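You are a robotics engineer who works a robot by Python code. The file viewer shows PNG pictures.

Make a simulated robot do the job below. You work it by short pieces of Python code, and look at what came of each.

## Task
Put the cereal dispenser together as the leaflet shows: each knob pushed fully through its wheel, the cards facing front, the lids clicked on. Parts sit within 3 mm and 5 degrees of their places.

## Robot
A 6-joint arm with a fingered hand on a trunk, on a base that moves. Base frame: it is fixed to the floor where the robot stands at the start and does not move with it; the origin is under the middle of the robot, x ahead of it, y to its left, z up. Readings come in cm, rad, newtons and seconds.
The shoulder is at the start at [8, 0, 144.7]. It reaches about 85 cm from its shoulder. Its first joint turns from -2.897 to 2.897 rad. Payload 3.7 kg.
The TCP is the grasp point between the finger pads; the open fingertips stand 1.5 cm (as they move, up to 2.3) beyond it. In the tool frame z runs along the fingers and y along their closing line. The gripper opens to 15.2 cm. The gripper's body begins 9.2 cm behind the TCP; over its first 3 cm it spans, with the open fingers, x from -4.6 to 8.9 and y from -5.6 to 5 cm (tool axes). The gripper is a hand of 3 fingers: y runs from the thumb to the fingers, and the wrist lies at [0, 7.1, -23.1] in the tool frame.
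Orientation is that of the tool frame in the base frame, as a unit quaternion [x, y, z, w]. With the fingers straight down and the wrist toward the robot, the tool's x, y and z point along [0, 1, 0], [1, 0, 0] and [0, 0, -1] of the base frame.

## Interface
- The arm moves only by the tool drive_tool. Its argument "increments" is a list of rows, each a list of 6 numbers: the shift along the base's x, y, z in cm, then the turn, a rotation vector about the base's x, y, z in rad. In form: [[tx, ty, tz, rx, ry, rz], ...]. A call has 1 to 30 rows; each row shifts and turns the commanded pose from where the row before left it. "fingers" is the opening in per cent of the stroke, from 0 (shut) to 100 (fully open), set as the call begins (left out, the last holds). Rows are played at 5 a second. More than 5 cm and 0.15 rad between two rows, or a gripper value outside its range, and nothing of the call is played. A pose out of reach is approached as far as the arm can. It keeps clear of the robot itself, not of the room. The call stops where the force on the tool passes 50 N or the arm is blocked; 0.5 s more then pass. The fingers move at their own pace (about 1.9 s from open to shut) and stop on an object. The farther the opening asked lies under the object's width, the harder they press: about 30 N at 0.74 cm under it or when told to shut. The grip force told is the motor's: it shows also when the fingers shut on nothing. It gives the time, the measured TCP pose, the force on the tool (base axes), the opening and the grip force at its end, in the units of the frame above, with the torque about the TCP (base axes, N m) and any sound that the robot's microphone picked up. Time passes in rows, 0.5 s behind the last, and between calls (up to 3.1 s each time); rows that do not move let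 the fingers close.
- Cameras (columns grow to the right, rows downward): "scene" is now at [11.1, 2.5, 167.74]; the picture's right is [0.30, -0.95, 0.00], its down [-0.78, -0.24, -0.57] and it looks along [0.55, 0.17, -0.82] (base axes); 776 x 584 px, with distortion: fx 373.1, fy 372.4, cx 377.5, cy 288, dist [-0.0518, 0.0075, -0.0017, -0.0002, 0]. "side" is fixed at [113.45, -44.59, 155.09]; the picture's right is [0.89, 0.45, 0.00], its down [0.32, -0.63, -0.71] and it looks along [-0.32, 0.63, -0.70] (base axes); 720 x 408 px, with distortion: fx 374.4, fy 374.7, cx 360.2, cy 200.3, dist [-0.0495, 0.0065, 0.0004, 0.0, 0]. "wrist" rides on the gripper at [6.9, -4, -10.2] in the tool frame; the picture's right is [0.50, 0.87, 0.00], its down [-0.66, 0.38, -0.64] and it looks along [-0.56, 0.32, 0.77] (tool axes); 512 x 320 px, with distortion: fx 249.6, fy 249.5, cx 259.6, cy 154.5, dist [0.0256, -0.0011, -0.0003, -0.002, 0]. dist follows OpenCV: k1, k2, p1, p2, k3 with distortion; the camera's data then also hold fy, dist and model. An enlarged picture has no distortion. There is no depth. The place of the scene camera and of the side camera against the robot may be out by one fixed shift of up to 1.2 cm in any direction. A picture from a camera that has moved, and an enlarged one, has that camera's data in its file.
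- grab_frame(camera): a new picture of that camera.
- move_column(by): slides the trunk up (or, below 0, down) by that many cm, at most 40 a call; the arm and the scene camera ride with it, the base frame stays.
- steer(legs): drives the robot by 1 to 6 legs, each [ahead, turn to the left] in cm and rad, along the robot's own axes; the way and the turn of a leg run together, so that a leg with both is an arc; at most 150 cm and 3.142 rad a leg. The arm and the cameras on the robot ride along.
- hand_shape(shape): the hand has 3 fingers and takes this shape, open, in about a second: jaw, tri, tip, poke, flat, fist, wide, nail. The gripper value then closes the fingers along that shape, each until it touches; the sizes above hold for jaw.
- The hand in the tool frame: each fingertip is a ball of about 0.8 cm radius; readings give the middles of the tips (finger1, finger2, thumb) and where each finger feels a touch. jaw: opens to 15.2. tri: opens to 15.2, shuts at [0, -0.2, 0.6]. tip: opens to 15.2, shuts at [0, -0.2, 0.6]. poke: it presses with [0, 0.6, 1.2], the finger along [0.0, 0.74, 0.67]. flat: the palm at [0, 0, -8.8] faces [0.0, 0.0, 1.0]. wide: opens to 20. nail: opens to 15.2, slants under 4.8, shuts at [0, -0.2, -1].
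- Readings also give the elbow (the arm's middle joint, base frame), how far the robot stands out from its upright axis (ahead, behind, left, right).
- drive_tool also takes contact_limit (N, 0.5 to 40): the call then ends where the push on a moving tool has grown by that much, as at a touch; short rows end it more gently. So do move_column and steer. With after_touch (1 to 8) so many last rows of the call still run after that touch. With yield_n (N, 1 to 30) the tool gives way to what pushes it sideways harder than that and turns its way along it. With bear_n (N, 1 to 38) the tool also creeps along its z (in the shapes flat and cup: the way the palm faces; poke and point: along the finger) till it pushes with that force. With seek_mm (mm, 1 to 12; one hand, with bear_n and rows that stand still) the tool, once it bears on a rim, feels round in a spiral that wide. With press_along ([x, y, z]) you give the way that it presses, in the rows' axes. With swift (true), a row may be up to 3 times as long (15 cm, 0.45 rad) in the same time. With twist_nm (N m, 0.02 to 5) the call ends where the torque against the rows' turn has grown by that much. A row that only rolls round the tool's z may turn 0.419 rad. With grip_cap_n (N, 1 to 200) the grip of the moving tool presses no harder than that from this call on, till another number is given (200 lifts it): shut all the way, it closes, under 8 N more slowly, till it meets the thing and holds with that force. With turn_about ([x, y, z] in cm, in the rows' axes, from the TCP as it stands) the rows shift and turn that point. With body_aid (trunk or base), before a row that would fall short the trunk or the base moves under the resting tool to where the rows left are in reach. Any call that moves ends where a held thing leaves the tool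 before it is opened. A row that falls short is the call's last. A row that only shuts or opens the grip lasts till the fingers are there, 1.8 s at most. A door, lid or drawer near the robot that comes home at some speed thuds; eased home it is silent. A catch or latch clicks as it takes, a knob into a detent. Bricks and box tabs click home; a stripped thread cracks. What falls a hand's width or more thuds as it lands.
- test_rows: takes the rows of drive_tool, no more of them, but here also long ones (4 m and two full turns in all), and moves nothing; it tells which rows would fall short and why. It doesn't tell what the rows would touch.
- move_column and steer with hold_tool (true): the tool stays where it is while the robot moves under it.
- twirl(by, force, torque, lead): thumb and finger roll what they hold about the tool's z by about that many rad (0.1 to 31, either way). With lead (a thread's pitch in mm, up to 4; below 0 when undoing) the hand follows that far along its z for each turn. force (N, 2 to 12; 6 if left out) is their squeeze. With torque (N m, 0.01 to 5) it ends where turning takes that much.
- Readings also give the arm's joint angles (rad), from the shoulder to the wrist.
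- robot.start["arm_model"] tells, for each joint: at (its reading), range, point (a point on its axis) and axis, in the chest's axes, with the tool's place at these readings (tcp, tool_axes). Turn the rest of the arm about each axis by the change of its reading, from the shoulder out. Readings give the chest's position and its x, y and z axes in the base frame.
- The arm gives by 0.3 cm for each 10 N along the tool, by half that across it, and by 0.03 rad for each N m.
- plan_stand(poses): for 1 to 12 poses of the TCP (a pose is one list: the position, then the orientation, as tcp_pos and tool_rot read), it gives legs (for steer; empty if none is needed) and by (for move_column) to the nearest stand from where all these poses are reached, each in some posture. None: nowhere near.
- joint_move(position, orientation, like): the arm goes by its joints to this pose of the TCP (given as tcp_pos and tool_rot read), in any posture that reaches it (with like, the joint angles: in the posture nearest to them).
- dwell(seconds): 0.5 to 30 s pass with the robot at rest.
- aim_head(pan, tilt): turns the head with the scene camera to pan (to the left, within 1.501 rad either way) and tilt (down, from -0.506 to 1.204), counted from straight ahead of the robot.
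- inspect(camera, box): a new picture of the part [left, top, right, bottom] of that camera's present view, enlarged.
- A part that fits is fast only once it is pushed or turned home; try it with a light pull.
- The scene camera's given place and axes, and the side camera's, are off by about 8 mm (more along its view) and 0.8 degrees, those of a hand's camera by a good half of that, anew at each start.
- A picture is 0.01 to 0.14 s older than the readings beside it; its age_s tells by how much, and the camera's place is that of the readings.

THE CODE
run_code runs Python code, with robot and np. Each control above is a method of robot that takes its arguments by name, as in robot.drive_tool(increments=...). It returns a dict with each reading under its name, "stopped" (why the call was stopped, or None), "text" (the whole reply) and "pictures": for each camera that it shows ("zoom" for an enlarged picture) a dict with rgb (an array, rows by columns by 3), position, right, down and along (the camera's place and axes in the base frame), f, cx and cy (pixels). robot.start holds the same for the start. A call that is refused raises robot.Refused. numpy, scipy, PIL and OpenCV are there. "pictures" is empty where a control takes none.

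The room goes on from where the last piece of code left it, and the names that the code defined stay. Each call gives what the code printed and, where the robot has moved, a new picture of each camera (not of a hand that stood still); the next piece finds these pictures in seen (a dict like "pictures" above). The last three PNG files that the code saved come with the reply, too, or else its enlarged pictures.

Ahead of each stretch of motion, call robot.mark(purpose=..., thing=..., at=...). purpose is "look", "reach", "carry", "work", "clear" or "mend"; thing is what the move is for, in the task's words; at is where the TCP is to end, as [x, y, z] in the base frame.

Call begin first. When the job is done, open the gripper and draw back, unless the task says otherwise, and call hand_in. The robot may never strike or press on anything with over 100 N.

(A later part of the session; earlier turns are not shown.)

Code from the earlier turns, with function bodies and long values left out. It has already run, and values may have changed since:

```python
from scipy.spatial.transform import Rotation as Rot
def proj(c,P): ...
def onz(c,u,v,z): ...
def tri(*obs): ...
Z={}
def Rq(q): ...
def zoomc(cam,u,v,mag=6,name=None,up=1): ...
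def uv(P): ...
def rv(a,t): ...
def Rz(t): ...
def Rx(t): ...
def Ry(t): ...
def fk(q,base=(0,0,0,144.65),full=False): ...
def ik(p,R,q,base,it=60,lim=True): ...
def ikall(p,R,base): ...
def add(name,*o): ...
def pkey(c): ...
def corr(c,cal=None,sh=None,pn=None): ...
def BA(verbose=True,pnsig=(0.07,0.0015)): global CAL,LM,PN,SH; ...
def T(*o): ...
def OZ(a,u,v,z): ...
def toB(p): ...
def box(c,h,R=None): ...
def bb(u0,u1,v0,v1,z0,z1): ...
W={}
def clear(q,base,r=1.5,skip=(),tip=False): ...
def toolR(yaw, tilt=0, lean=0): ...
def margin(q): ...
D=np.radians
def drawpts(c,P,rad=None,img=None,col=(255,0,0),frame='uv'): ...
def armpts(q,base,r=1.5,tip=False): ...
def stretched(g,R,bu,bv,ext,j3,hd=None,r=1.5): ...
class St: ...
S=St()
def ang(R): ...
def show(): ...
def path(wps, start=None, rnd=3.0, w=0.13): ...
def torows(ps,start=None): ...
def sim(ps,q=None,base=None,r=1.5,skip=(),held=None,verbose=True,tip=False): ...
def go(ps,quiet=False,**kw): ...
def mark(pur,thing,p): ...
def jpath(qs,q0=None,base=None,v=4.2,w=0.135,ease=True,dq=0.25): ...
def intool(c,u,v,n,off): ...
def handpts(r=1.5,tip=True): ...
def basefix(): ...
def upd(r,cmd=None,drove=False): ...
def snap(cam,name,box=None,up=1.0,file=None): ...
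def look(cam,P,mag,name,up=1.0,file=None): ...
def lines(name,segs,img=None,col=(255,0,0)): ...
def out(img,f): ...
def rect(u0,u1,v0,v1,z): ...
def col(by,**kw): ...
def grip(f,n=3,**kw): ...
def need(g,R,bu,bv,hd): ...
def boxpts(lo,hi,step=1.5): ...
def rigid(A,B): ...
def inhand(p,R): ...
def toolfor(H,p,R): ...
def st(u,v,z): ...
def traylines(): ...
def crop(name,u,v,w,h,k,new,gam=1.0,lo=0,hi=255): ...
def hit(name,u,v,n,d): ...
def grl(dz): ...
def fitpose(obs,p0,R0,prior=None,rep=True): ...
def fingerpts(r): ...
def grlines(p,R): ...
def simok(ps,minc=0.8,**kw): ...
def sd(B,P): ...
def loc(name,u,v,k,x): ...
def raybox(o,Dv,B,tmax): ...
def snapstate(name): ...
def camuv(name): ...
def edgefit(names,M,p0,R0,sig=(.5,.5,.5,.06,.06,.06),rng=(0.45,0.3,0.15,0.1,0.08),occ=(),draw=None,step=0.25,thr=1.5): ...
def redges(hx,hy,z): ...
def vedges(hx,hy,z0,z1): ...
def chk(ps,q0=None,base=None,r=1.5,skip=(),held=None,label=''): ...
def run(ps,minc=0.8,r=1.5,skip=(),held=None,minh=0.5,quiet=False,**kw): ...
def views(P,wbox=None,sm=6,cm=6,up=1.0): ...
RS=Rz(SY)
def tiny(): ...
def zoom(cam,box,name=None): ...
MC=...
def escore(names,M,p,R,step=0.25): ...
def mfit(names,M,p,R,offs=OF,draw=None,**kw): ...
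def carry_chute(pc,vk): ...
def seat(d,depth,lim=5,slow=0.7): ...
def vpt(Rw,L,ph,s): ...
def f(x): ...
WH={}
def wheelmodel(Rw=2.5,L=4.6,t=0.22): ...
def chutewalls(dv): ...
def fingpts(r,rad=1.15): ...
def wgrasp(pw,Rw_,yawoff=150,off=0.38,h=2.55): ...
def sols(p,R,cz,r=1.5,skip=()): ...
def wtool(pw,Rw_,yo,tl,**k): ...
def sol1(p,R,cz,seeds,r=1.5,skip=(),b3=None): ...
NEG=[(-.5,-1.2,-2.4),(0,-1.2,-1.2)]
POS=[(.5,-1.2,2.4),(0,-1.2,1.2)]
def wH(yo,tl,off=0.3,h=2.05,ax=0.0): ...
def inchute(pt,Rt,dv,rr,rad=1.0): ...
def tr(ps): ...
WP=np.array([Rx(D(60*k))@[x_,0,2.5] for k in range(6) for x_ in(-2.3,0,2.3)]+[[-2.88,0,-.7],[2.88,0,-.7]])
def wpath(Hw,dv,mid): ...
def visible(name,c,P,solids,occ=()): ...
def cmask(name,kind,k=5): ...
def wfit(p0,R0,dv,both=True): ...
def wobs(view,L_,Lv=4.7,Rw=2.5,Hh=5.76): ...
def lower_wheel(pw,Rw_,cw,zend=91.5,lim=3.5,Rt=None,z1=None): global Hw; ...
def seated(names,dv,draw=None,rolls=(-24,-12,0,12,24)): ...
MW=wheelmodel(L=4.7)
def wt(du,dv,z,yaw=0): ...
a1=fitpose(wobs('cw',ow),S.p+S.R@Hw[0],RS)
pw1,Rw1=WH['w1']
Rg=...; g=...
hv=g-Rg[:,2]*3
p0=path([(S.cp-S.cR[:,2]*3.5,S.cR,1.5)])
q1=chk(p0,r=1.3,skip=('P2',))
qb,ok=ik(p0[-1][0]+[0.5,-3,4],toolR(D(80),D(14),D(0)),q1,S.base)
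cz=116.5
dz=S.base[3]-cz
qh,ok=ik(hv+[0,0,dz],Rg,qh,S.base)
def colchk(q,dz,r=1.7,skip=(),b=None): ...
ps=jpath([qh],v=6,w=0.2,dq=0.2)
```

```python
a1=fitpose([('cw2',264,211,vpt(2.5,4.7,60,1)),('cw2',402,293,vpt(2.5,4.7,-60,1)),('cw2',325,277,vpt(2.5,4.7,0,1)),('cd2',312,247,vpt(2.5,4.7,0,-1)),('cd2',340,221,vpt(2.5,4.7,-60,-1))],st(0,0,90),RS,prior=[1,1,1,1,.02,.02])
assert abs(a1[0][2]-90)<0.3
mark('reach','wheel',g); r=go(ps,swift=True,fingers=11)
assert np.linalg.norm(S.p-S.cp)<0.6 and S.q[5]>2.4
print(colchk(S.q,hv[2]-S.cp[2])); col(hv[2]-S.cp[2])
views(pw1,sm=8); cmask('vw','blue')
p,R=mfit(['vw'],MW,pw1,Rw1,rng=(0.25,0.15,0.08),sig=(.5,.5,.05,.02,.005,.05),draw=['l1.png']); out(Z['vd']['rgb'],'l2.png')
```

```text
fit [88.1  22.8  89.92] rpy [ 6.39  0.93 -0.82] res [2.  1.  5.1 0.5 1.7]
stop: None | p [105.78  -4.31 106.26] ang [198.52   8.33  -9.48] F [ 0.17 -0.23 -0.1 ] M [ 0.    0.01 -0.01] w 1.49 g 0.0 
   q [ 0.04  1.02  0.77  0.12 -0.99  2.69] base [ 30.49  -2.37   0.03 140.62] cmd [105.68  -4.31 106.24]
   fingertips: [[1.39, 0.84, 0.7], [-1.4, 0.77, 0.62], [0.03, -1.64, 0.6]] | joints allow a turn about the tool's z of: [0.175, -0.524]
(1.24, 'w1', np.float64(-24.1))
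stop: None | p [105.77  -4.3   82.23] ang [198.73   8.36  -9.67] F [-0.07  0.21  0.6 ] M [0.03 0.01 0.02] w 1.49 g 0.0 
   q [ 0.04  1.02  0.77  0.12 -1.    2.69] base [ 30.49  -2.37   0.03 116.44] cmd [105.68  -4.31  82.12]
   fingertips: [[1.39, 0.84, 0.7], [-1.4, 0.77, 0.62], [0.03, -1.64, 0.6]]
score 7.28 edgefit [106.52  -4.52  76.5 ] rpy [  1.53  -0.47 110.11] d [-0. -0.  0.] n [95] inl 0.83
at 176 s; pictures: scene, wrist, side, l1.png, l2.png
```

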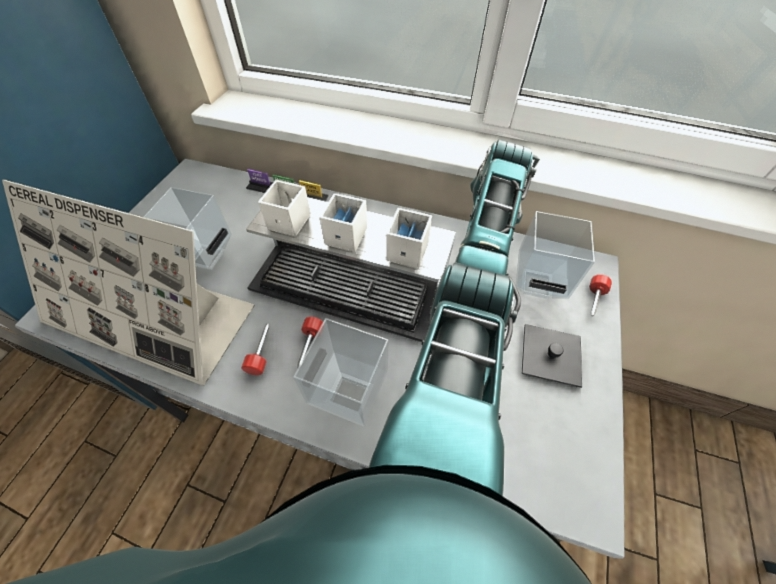

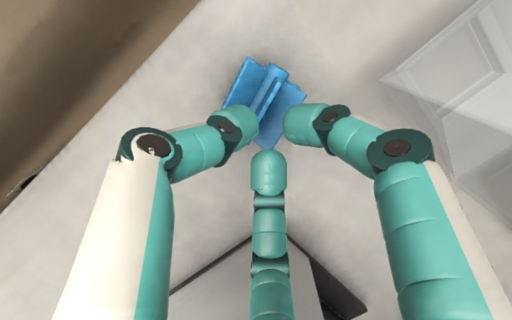

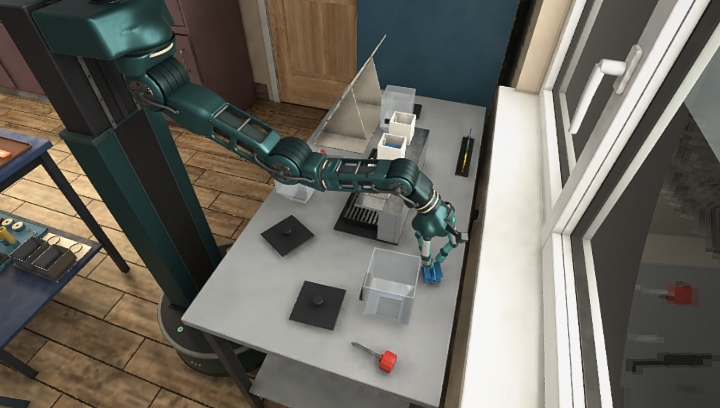

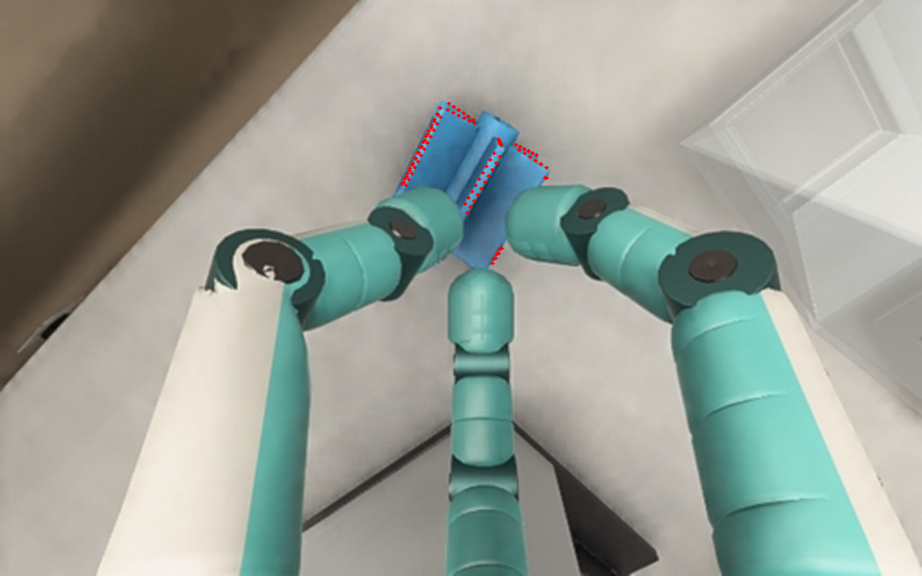

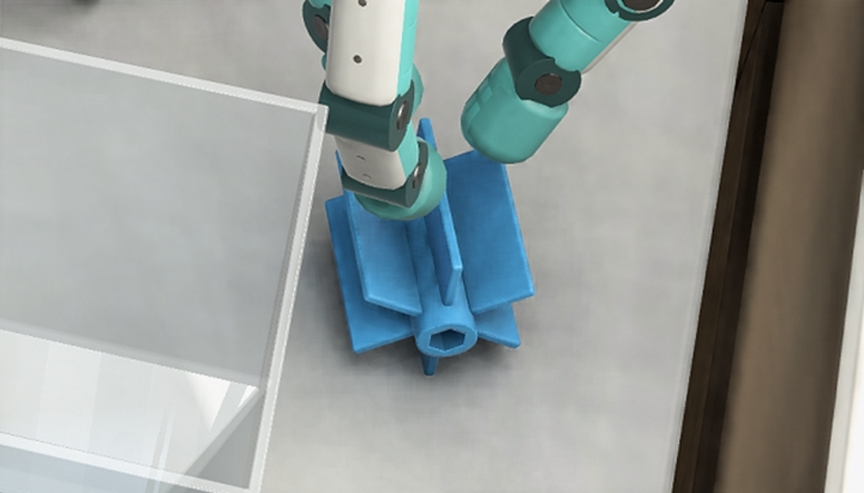

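```python
r=go(path([(g-Rg[:,2]*1.5,Rg,0.5),(g,Rg,0.45)],rnd=0.3),contact_limit=4)
r=grip(0,3,grip_cap_n=9)
look('scene',[65.5,32.5,76],7,'k1s',1.3); look('scene',[68.5,24,76],7,'k2s',1.3); look('scene',[97.8,-29,76],9,'k3s',1.3)
look('scene',[62.6,12.9,83],4,'bAs',1.3); look('scene',[98.6,-16.8,83],5,'bBs',1.3); look('scene',[82.3,56.9,83],5,'bCs',1.3)
look('scene',st(0,-6,91),5,'ch1',1.3,'l2.png')
snap('wrist','cw',[195,40,355,180],up=1.6,file='l1.png');
```

```text
stop: None | p [106.12  -4.81  79.23] ang [198.73   8.28  -9.64] F [-0.56  0.29  2.4 ] M [ 0.    0.02 -0.02] w 1.54 g 0.0 
   q [ 0.05  1.05  0.6   0.14 -0.86  2.66] base [ 30.49  -2.37   0.03 116.47] cmd [106.13  -4.81  79.2 ]
   fingertips: [[1.39, 0.84, 0.7], [-1.4, 0.77, 0.62], [0.03, -1.64, 0.6]] | touch: [-, [-1.08, 1.1, 1.48], [-0.54, -1.67, 1.55]] | joints allow a turn about the tool's z of: [0.175, -0.349]
stop: None | p [106.14  -4.84  79.15] ang [198.75   8.33  -9.75] F [ 0.36 -0.26  0.9 ] M [-0.01 -0.01  0.  ] w 0.34 g 9.2 
   q [ 0.05  1.05  0.6   0.14 -0.86  2.66] base [ 30.48  -2.37   0.03 116.47] cmd [106.13  -4.81  79.2 ]
   mean force: [-0.24, 0.18, 0.93] | fingertips: [[0.69, 0.4, 0.65], [-0.72, 0.32, 0.63], [0.02, -1.05, 0.62]] | touch: [[0.4, -0.05, 0.6], [-0.37, 0.08, 0.6], [0.04, -0.5, 0.52]] | joints allow a turn about the tool's z of: [0.175, -0.349]
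at 179 s; pictures: scene, wrist, side, l2.png, l1.png
```

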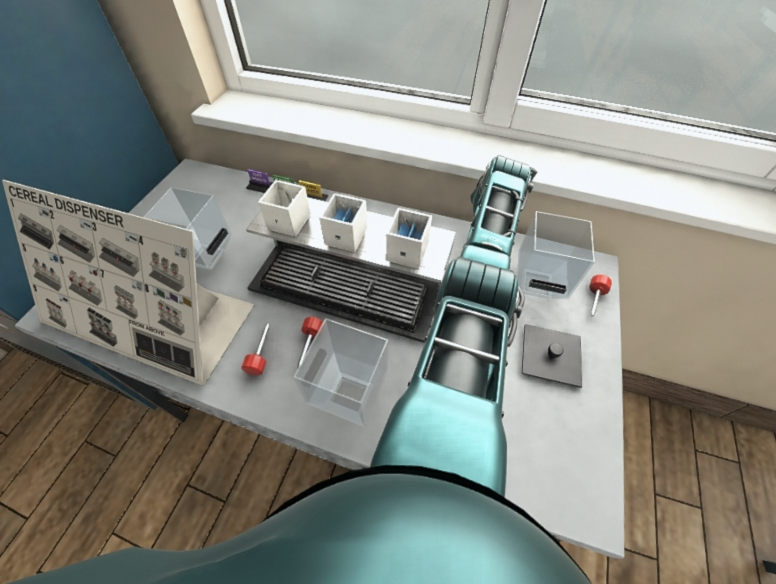

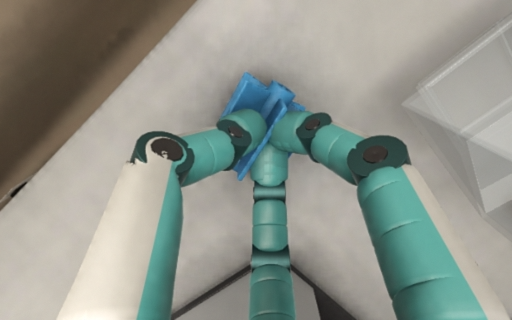

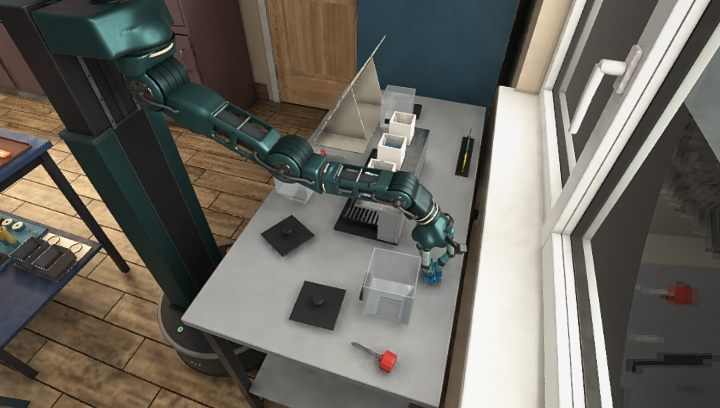

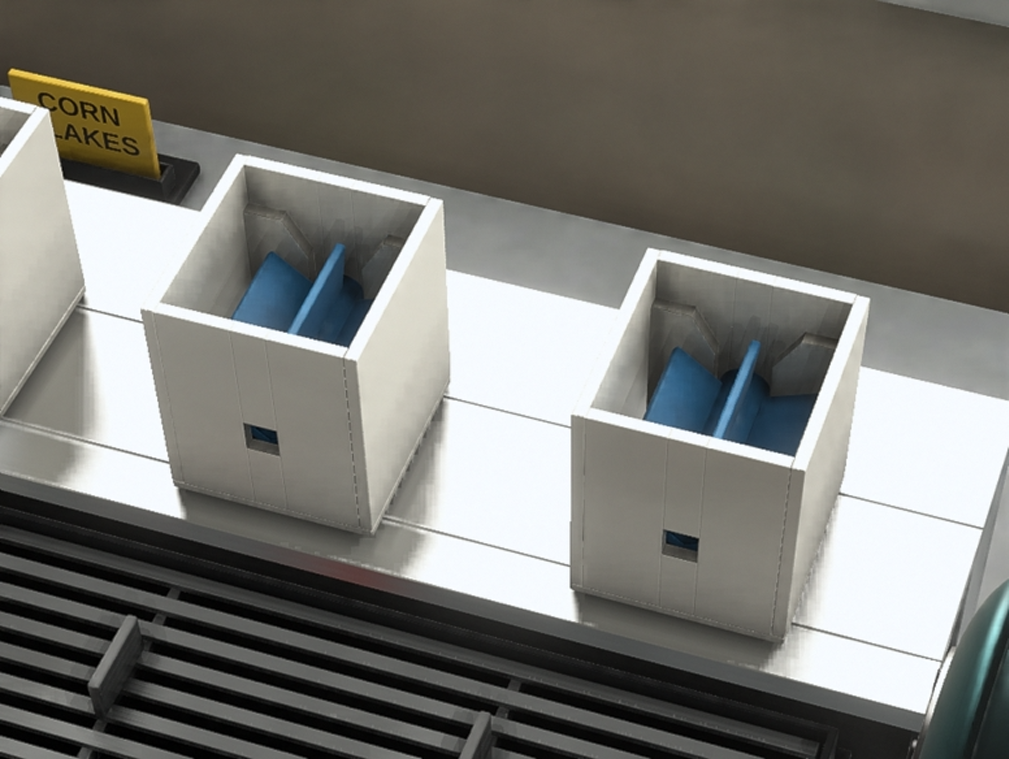

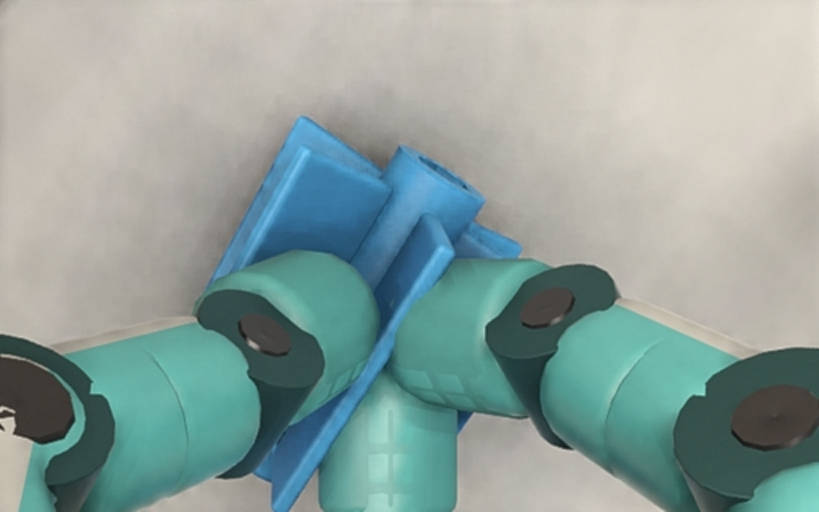

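```python
ow=[(0,-1,446,250),(0,1,279,510),(60,-1,305,149),(120,-1,303,119),(-120,-1,519,247),(None,-1,444,174)]
p,R=fitpose(wobs('cw',ow),np.array([106.55,-4.5,76.5]),Rw1,prior=[.2,.2,.1,.2,.1,.1]); Hw=inhand(p,R); W.pop('w1')
RF=RS@Rz(np.pi)
def wt(du,dv,z,yaw=0): return toolfor(Hw,st(du,dv,z),RF@Rz(D(yaw)))
hp=Hw[0]+WP@Hw[1].T
b2=tuple(S.base[:3])+(S.base[3]+15,); s0=(S.cp+[0,0,15],S.cR)
pc=path([(S.cp+[-2,4,21],toolR(D(208),D(8),D(-6)),4),(*wt(7,-5,97.9,-28),4.5),(*wt(0,12.5,97.2),3.5)],start=s0,rnd=4)
chk(pc,S.q,b2,r=1.2,held=hp); print(colchk(S.q,15,r=1.2),ang(pc[-1][1]))
assert chk.ok and chk.c>1 and chk.h>0.4
mark('carry','wheel',wt(0,12.5,92)[0]); col(15); run(pc,r=1.2,held=hp,minh=0.4)
views(st(0,12.5,95),sm=7,cm=8); print('pred',S.p+S.R@Hw[0],Rot.from_matrix(S.R@Hw[1]).as_euler('xyz',degrees=True))
snap('wrist','cw',[195,40,355,190],up=1.6,file='l1.png'); look('side',st(0,12.5,96.5),18,'cd',1.3,'l2.png')
cw,Rc=edgefit(['vw'],MC,st(0,12.5,94.1),RS,rng=(0.2,0.12,0.08),sig=(.3,.3,.1,.01,.01,.03),draw=['l3.png'])
```

```text
fit [106.51  -4.51  76.42] rpy [ -0.76  -0.43 108.81] res [0.7 0.8 0.5 1.1 0.3 1.3]
 rows 13 bad [] margin 0.36 jump 0.17 clear (4.02, 'P1', 12) ('held', (0.6, 'P1', 12)) q [-0.53  0.88  1.18  0.54 -1.47  2.15]
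(1.59, 'binB', np.float64(0.0)) [271.01  12.29   4.08]
stop: None | p [106.23  -4.85  94.04] ang [198.75   8.33  -9.72] F [-0.43 -0.13 -0.8 ] M [ 0.    0.03 -0.02] w 0.13 g 9.1 
   q [ 0.05  1.05  0.6   0.14 -0.86  2.66] base [ 30.49  -2.37   0.03 131.29] cmd [106.13  -4.81  94.2 ]
   fingertips: [[0.69, 0.4, 0.65], [-0.72, 0.32, 0.63], [-0.01, -1.09, 0.7]] | touch: [[0.49, -0.04, 0.58], [-0.44, -0.03, 0.56], [0.02, -0.52, 0.63]]
 rows 13 bad [] margin 0.36 jump 0.17 clear (4.02, 'P1', 12) ('held', (0.6, 'P1', 12)) q [-0.53  0.89  1.18  0.54 -1.47  2.16]
stop: None | p [88.6  34.69 99.99] ang [270.97  12.26   3.78] F [-0.31 -0.05 -1.  ] M [-0.03  0.01 -0.03] w 0.25 g 8.8 
   q [-0.53  0.89  1.18  0.53 -1.48  2.15] base [ 30.48  -2.37   0.03 131.26] cmd [88.44 34.8  99.94]
   fingertips: [[0.62, 0.47, 0.58], [-0.53, 0.38, 0.43], [-0.06, -1.08, 0.57]] | touch: [[0.35, 0.01, 0.65], [-0.31, -0.04, 0.6], [-0.03, -0.64, 0.59]] | joints allow a turn about the tool's z of: [0.698, -1.047]
pred [88.43 35.1  97.24] [  0.29  -0.03 179.78]
edgefit [88.29 35.21 94.22] rpy [-0.5  -0.37 -0.59] d [ 0.02 -0.01  0.12] n [184] inl 0.93
at 185 s; pictures: scene, wrist, side, l1.png, l2.png, l3.png
```

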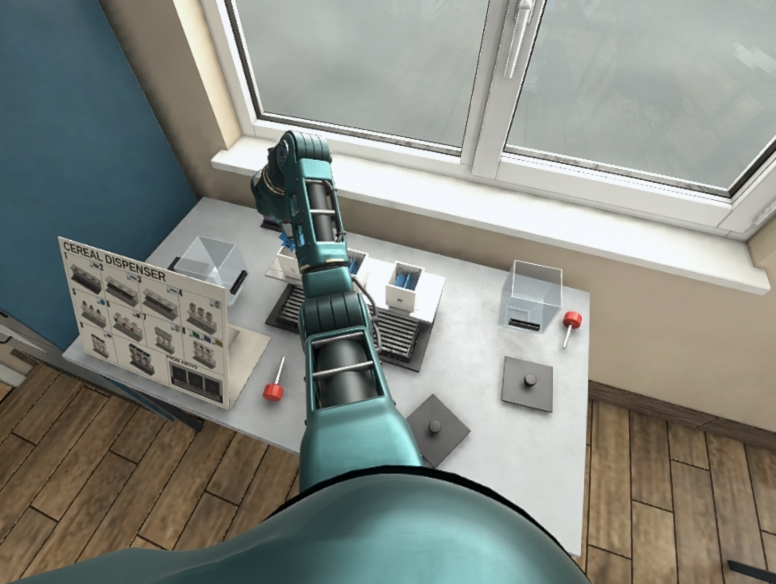

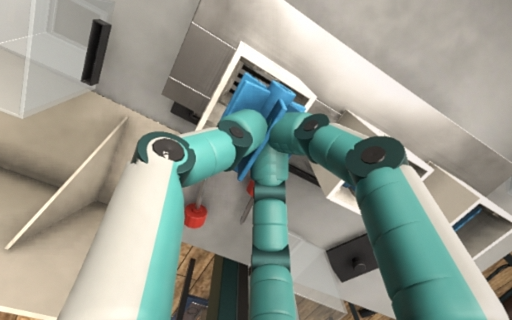

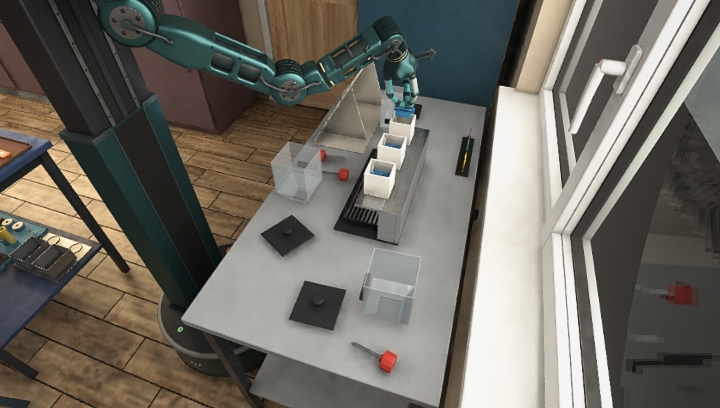

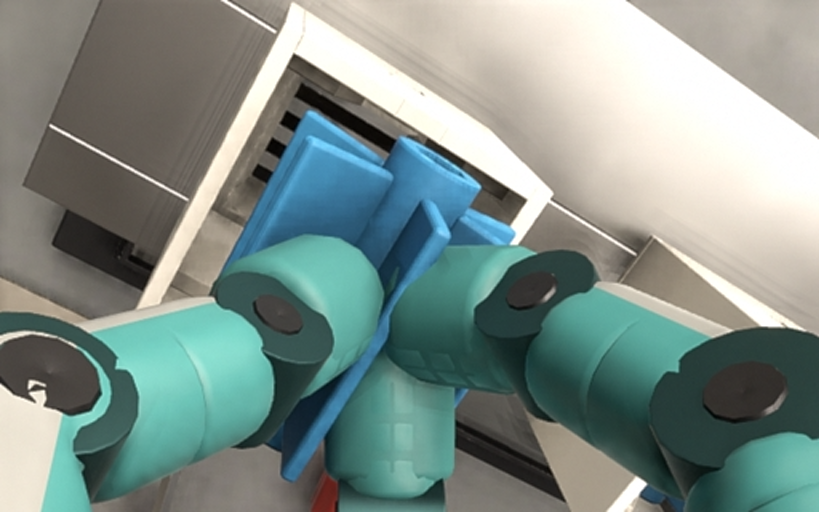

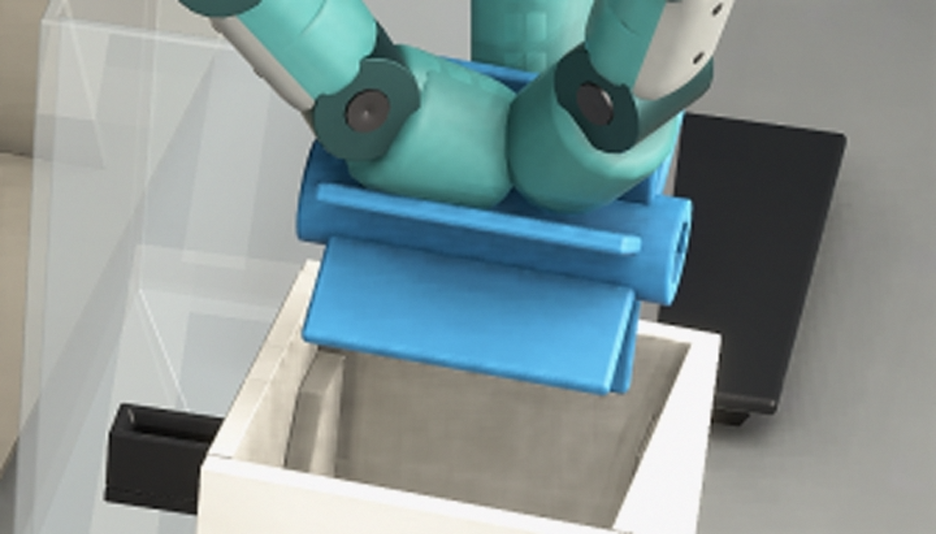

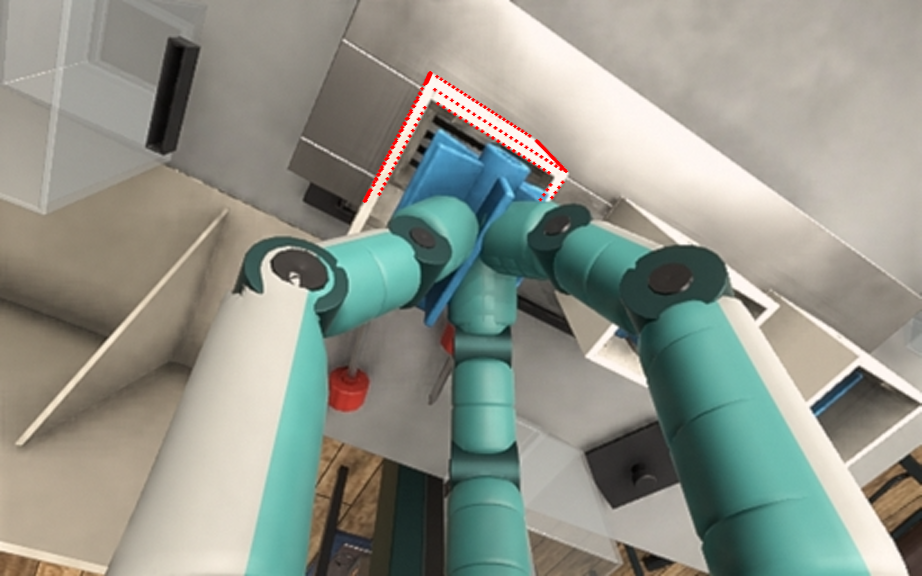

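```python
ow=[(0,-1,442,235),(0,1,289,477),(60,-1,309,138),(120,-1,311,112),(-120,-1,513,233),(None,-1,441,165)]
od=[(-60,1,318,192),(-60,-1,627,246),(-120,1,305,338),(-120,-1,605,390),(180,-1,627,388),(None,-1,680,251)]
a1=fitpose(wobs('cw',ow),S.p+S.R@Hw[0],RF); a2=fitpose(wobs('cw',ow)+wobs('cd',od),*a1)
a3=fitpose(wobs('cd',od),*a1,prior=[5,5,.01,1,1,1])
print(OZ('cd',203,467,94.13)+[3.35,3.15,0],OZ('cd',721,337,94.13)-[3.35,3.15,0]); tiny()
```

```text
fit [88.42 35.08 97.25] rpy [   0.98    0.07 -179.97] res [1.  2.3 2.5 1.1 1.2 1.5]
fit [88.48 35.12 97.44] rpy [   0.64    0.03 -179.55] res [3.4 4.  0.3 1.9 4.2 4.  1.2 3.9 0.8 1.2 1.1 2.2]
fit [88.45 35.45 97.25] rpy [   0.2    -0.21 -179.66] res [1.2 2.5 1.4 1.6 0.4 1.7]
[88.24 35.29 94.13] [88.41 35.2  94.13]
at 185 s; pictures: t.png
```

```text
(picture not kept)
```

```python
r=lower_wheel(a1[0],a1[1],[88.29+0.06,35.18-0.04],zend=91.9,Rt=RF@Rx(D(0)))
print([inchute(S.p+[-0.05,0.0,0],S.R,12.5,rr,rad=0.9) for rr in([.7,.7,1.15],1.35)])
look('side',st(0,12.5,93),12,'cd',1.2,'l2.png'); snap('wrist','cw',[160,10,400,210],up=1.6,file='l1.png');
```

```text
rows 13 bad [] margin 0.54 jump 0.01 clear (5.9, 'shelf', 12)  q [-0.53  0.82  1.11  0.56 -1.34  2.08]
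every row is in reach [270.75  12.21   4.71]
stop: None | p [88.36 34.81 94.59] ang [270.94  11.99   4.32] F [ 0.3  -1.26 -0.4 ] M [0.01 0.04 0.03] w 0.25 g 8.7 
   q [-0.53  0.83  1.09  0.56 -1.35  2.08] base [ 30.48  -2.37   0.03 131.28] cmd [88.37 34.81 94.63]
   fingertips: [[0.55, 0.46, 0.49], [-0.53, 0.38, 0.43], [-0.06, -1.08, 0.57]] | touch: [[0.24, -0.04, 0.6], [-0.33, 0.11, 0.63], [-0.03, -0.59, 0.64]] | joints allow a turn about the tool's z of: [0.698, -0.873]
wheel at [88.17 35.22 91.85]
[[0.96, 0.41, 0.63], [0.61, 0.03, 0.5]]
at 188 s; pictures: scene, wrist, side, l2.png, l1.png
```

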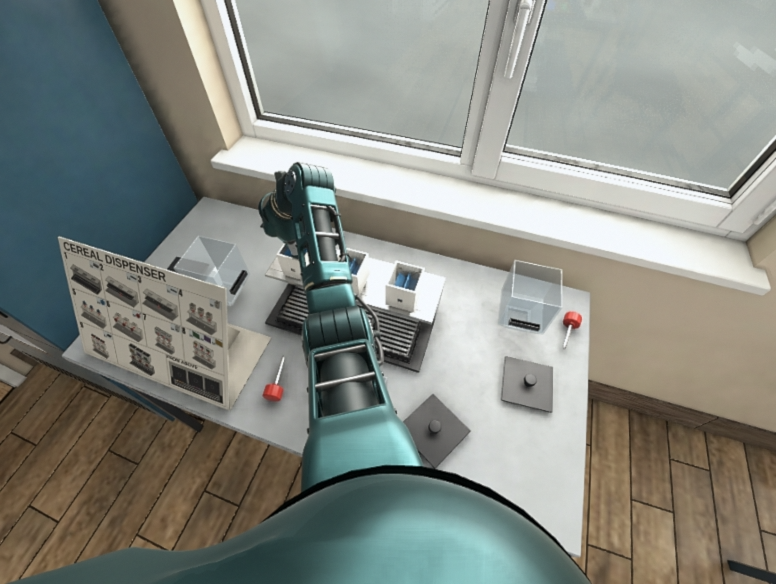

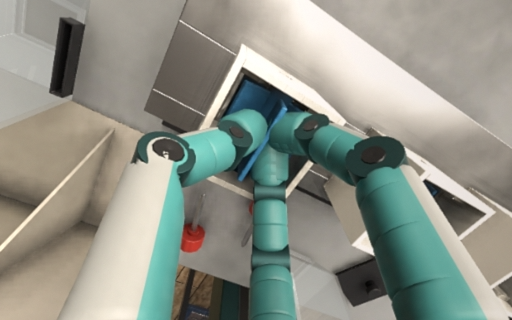

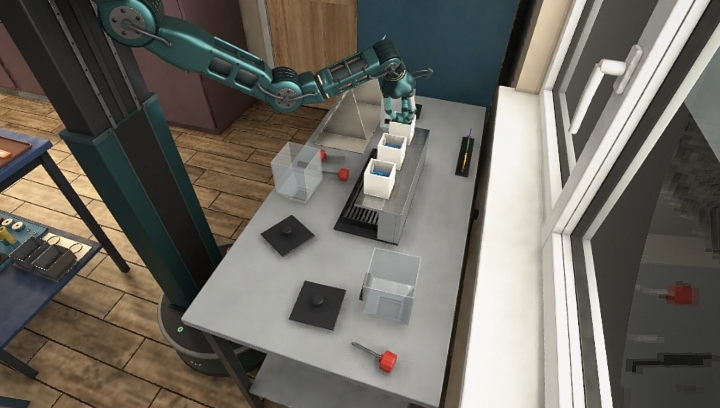

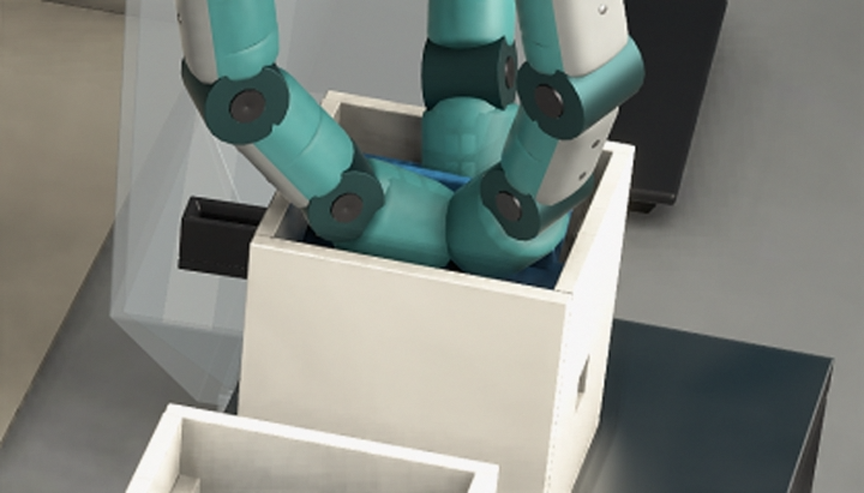

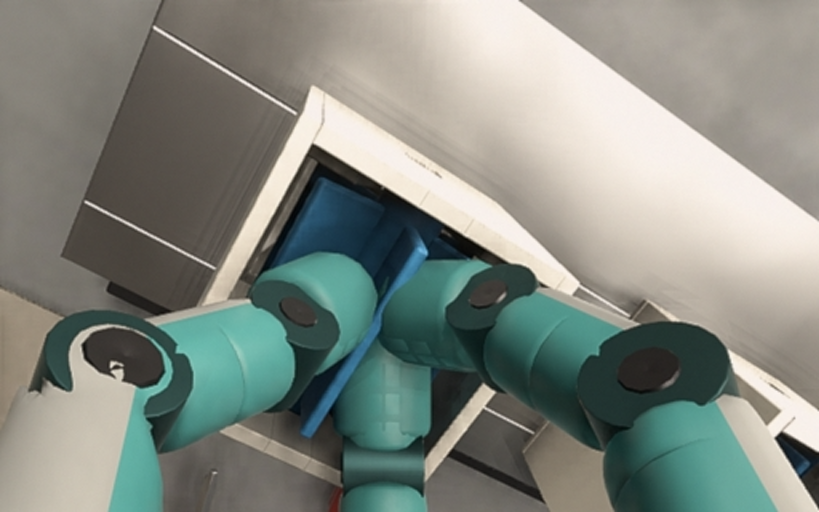

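```python
p0=path([(S.cp-S.cR[:,2]*3.5,S.cR,1.5)])
mark('clear','wheel',p0[-1][0]); grip(7.5,2); r=go(p0)
snap('wrist','cw2',[160,10,400,210],up=1.6,file='l1.png'); look('side',st(0,12.5,93),12,'cd2',1.2)
out(Z['k1s']['rgb'],'l2.png'); out(Z['k3s']['rgb'],'l3.png')
```

```text
stop: None | p [88.46 34.82 94.69] ang [270.94  12.1    4.35] F [1.08 0.43 1.1 ] M [0.02 0.01 0.01] w 1.14 g 0.1 
   q [-0.53  0.83  1.09  0.56 -1.35  2.08] base [ 30.48  -2.37   0.03 131.29] cmd [88.37 34.81 94.63]
   mean force: [0.16, 0.23, -0.1] | fingertips: [[1.2, 0.7, 0.69], [-1.02, 0.59, 0.58], [0.04, -1.45, 0.57]] | touch: [-, [-3.46, 1.56, -0.38], -] | joints allow a turn about the tool's z of: [0.698, -0.873]
stop: None | p [87.78 34.42 98.16] ang [270.88  12.1    4.3 ] F [ 0.25 -0.34 -0.9 ] M [-0.02  0.    0.02] w 1.15 g 0.1 
   q [-0.53  0.84  1.21  0.54 -1.45  2.15] base [ 30.48  -2.37   0.03 131.31] cmd [87.63 34.53 98.04]
   fingertips: [[1.2, 0.7, 0.69], [-1.22, 0.77, 0.58], [0.04, -1.45, 0.57]] | joints allow a turn about the tool's z of: [0.698, -1.047]
at 190 s; pictures: scene, wrist, side, l1.png, l2.png, l3.png
```

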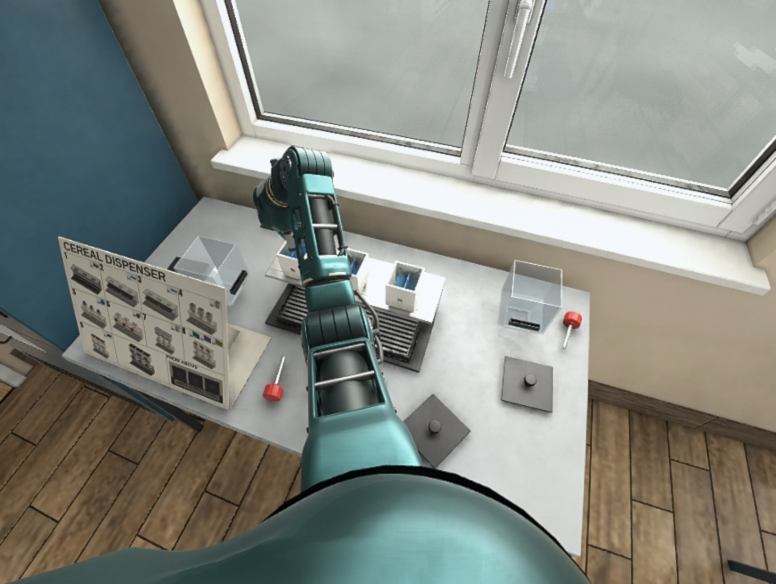

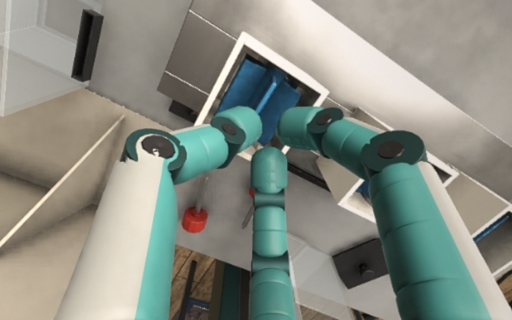

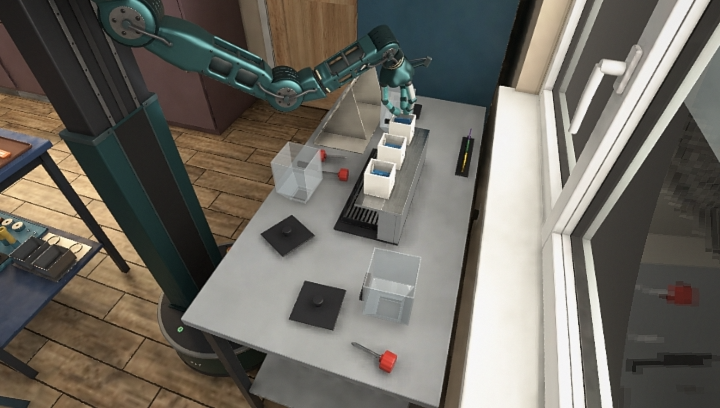

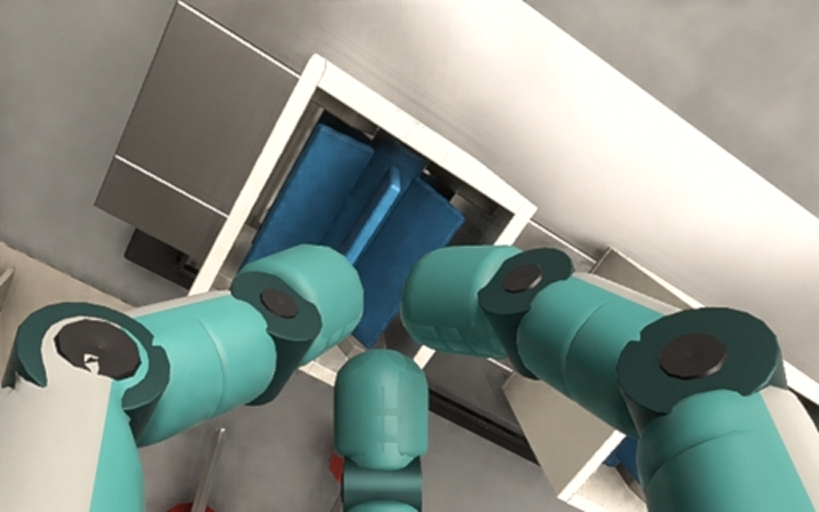

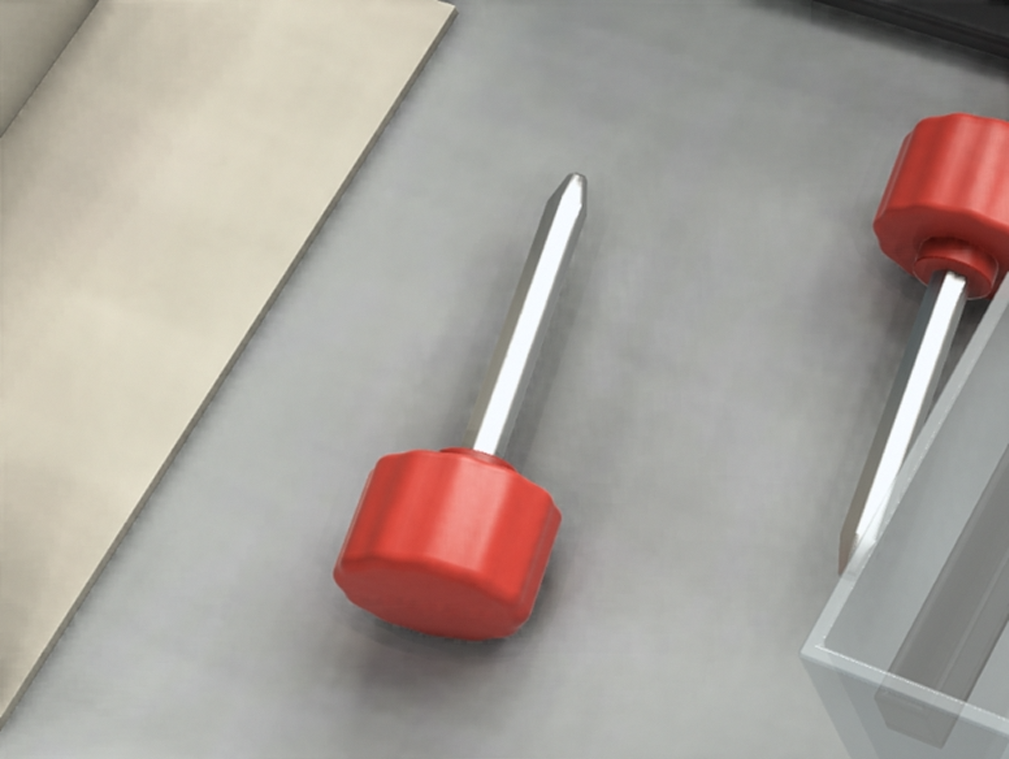

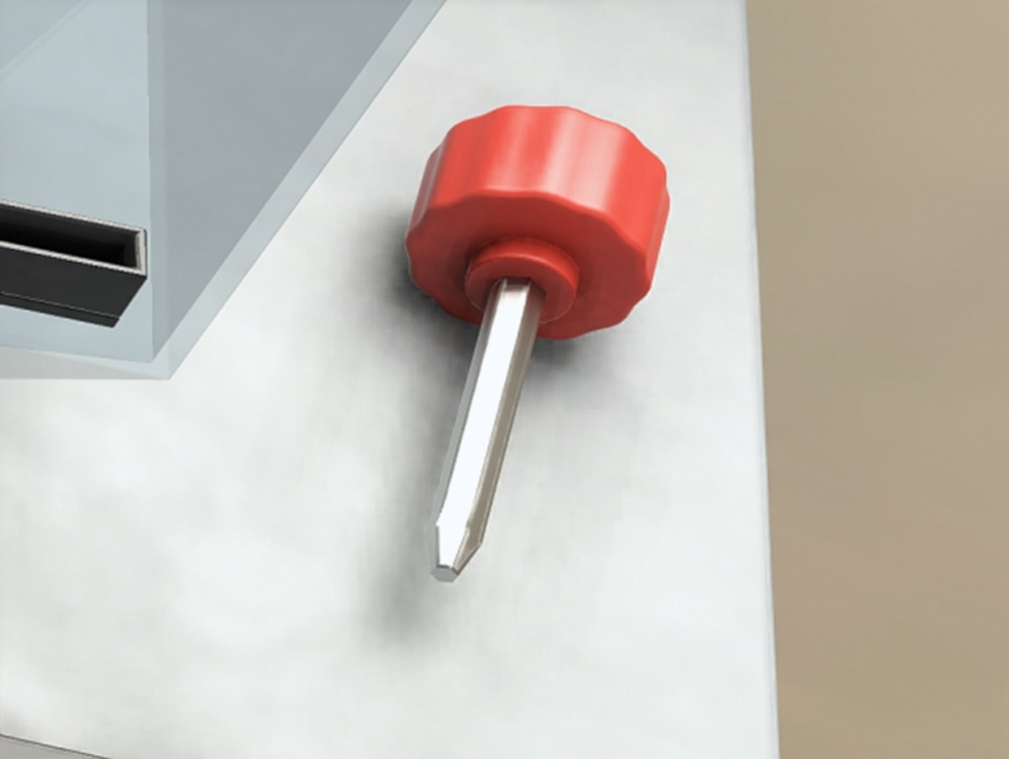

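```python
a1=fitpose([('cw2',396,180,vpt(2.5,4.7,0,-1)),('cw2',321,126,vpt(2.5,4.7,60,-1)),('cw2',463,216,vpt(2.5,4.7,-60,-1)),('cw2',367,343,vpt(2.5,4.7,-60,1))],st(0,12.5,90),RF,prior=[.3,.3,.5,1,.02,.02])
out(crop('k3s',465,520,200,180,4,'c1'),'l1.png')
look('side',[97.5,-29,76],6,'k3d',1.5,'l2.png'); look('side',[67,28,76],6,'k12d',1.6,'l3.png');
```

```text
fit [88.01 35.12 90.82] rpy [  1.5    1.25 178.52] res [0.4 1.8 5.2 2.1]
at 190 s; pictures: l1.png, l2.png, l3.png
```

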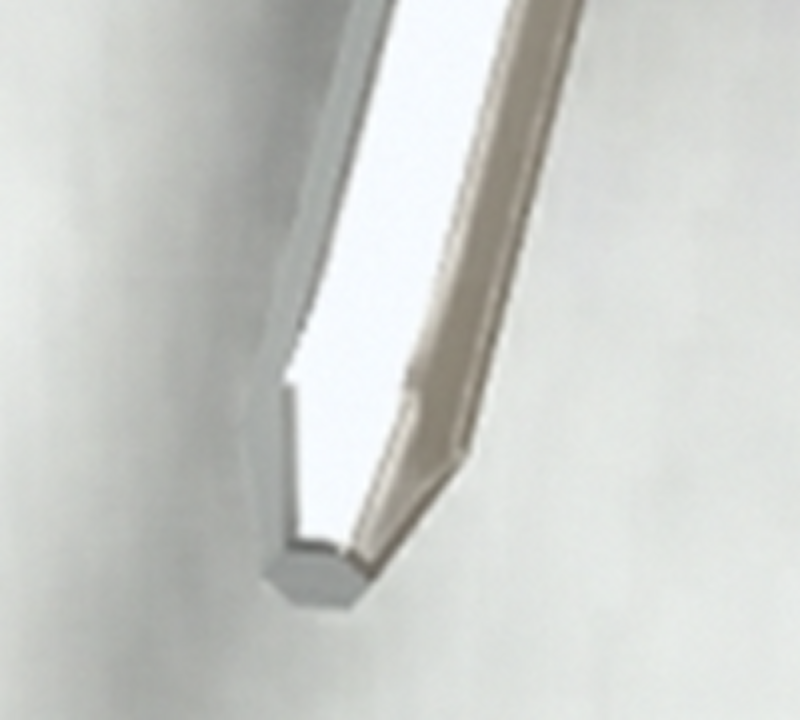

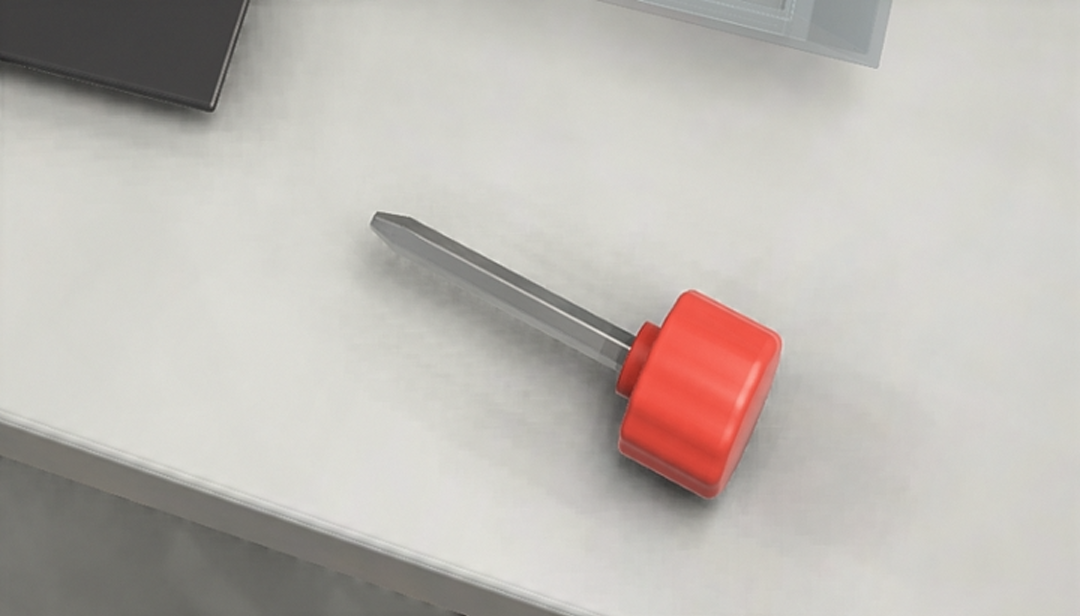

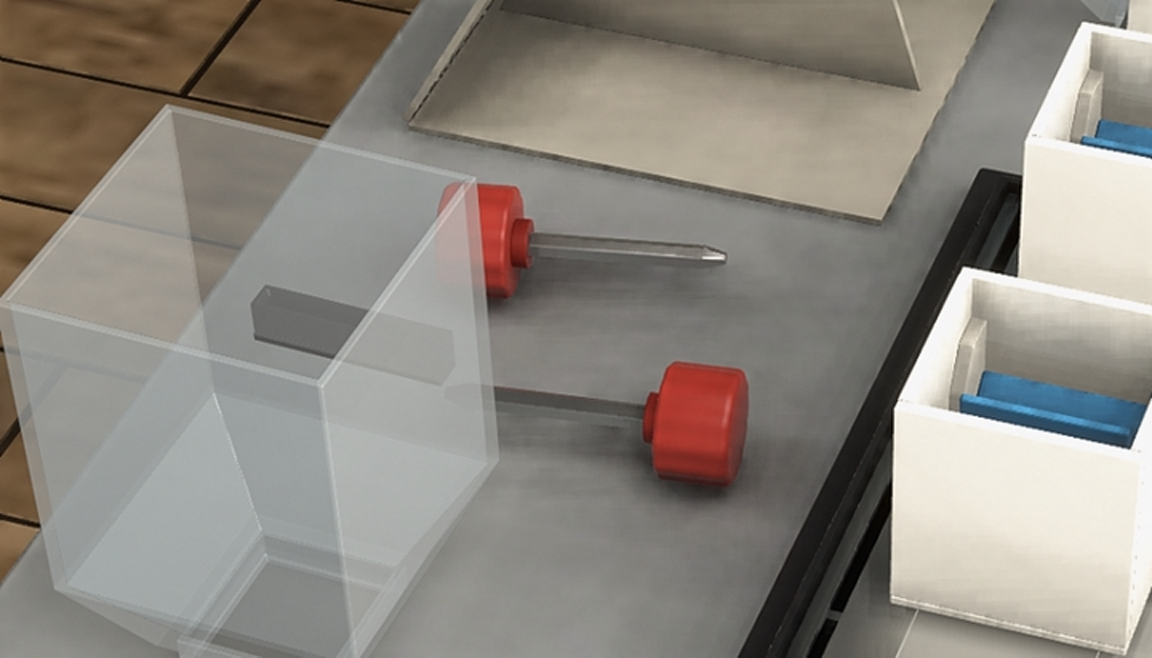

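```python
out(Z['cd2']['rgb'],'l1.png')
KN={'K1':(np.array([61.62,31.8,76.0]),11.2),'K2':(np.array([72.57,24.64,76.0]),187.7),'K3':(np.array([101.7,-29.8,76.0]),169.7)}
WR={-12.5:5.4,0:6.4,12.5:-1.5}
def kH(yk,t,rho,x0=0.85,h=0.1):
    R=toolR(D(yk),D(t)); p=np.array([x0,0,h])-0.6*R[:,2]; return Rx(D(rho))@p,Rx(D(rho))@R
def ktool(pk,Rk,yk,t,rho,**k):
    p,R=kH(yk,t,rho,**k); return pk+Rk@p,Rk@R
SEED=NEG+POS
def best(p,R,cz,r,skip,b3=None):
    s_=sol1(p,R,cz,SEED+[(0,-1.5,0)],r=r,skip=skip,b3=b3); return None if s_ is None else (float(s_[0]),float(s_[1]),float(s_[2][5]))
for n in('K1','K2'):
    pk,yw=KN[n]
    for yk in(0,120,240):
        for t in(0,12):
            o=[]
            for rho in(-12,0,12):
                for cz in(131.3,140,148):
                    b_=best(*ktool(pk,Rz(D(yw)),yk,t,rho),cz,3.4,(n,'table'))
                    if b_: o.append((rho,cz)+b_)
            print(n,yk,t,o)
```

```text
K1 0 0 [(-12, 131.3, 0.02, -2.07, 0.85), (12, 140, 0.36, 3.88, 0.39)]
K1 0 12 [(0, 140, 0.35, 2.4, 0.7), (12, 131.3, 0.03, 3.32, 0.72), (12, 140, 0.36, 3.32, 0.55)]
K1 120 0 [(-12, 131.3, 0.13, 0.1, -1.22), (0, 131.3, 0.14, 2.49, -1.3), (0, 140, 0.5, 2.49, -1.03), (12, 131.3, 0.22, 1.43, -1.32), (12, 140, 0.54, 1.44, -1.13)]
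K1 120 12 [(-12, 131.3, 0.12, 1.1, -1.12), (0, 131.3, 0.17, 2.4, -1.15), (0, 140, 0.46, 2.4, -0.87), (12, 131.3, 0.27, 1.13, -1.14), (12, 140, 0.54, 1.13, -0.92)]
K1 240 0 [(-12, 131.3, 0.14, 0.1, 2.86), (-12, 140, 0.16, 0.1, 2.84), (0, 131.3, 0.24, 2.49, 2.77), (0, 140, 0.35, 2.49, 2.65), (0, 148, 0.59, 2.49, 2.29), (12, 131.3, 0.4, 3.3, 2.6), (12, 140, 0.66, 3.5, 2.34), (12, 148, 0.62, 3.32, 1.65)]
K1 240 12 [(-12, 131.3, 0.11, 1.1, 2.89), (-12, 140, 0.04, 1.1, 2.96), (0, 131.3, 0.18, 2.4, 2.82), (0, 140, 0.22, 2.4, 2.79), (0, 148, 0.39, 2.4, 2.62), (12, 131.3, 0.35, 2.51, 2.65), (12, 140, 0.61, 2.3, 2.39), (12, 148, 0.74, 2.23, 1.21)]
K2 0 0 [(-12, 131.3, 0.5, 0.46, -2.5), (-12, 140, 0.6, 0.46, -2.4), (-12, 148, 0.61, 0.46, -2.02), (0, 131.3, 0.55, 0.84, -2.45), (0, 140, 0.73, 0.84, -2.27), (12, 131.3, 0.58, 1.19, -2.42), (12, 140, 0.83, 1.19, -2.17)]
K2 0 12 [(-12, 131.3, 0.37, 0.17, -2.63), (-12, 140, 0.39, 0.17, -2.61), (0, 131.3, 0.44, 0.19, -2.56), (0, 140, 0.56, 0.19, -2.45), (12, 131.3, 0.5, 0.19, -2.5), (12, 140, 0.64, 0.19, -2.28)]
K2 120 0 [(-12, 131.3, 0.29, 0.54, 1.36), (-12, 140, 0.57, 0.54, 1.03), (0, 131.3, 0.29, 0.84, 1.51), (0, 140, 0.61, 0.84, 1.24), (12, 131.3, 0.28, 1.19, 1.62), (12, 140, 0.51, 1.2, 1.39)]
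K2 120 12 [(-12, 131.3, 0.23, -0.0, 1.33), (0, 131.3, 0.25, 0.19, 1.48), (12, 131.3, 0.3, 0.19, 1.59)]
K2 240 0 []
K2 240 12 [(-12, 131.3, 0.02, 0.17, -0.71)]
at 190 s; pictures: l1.png
```

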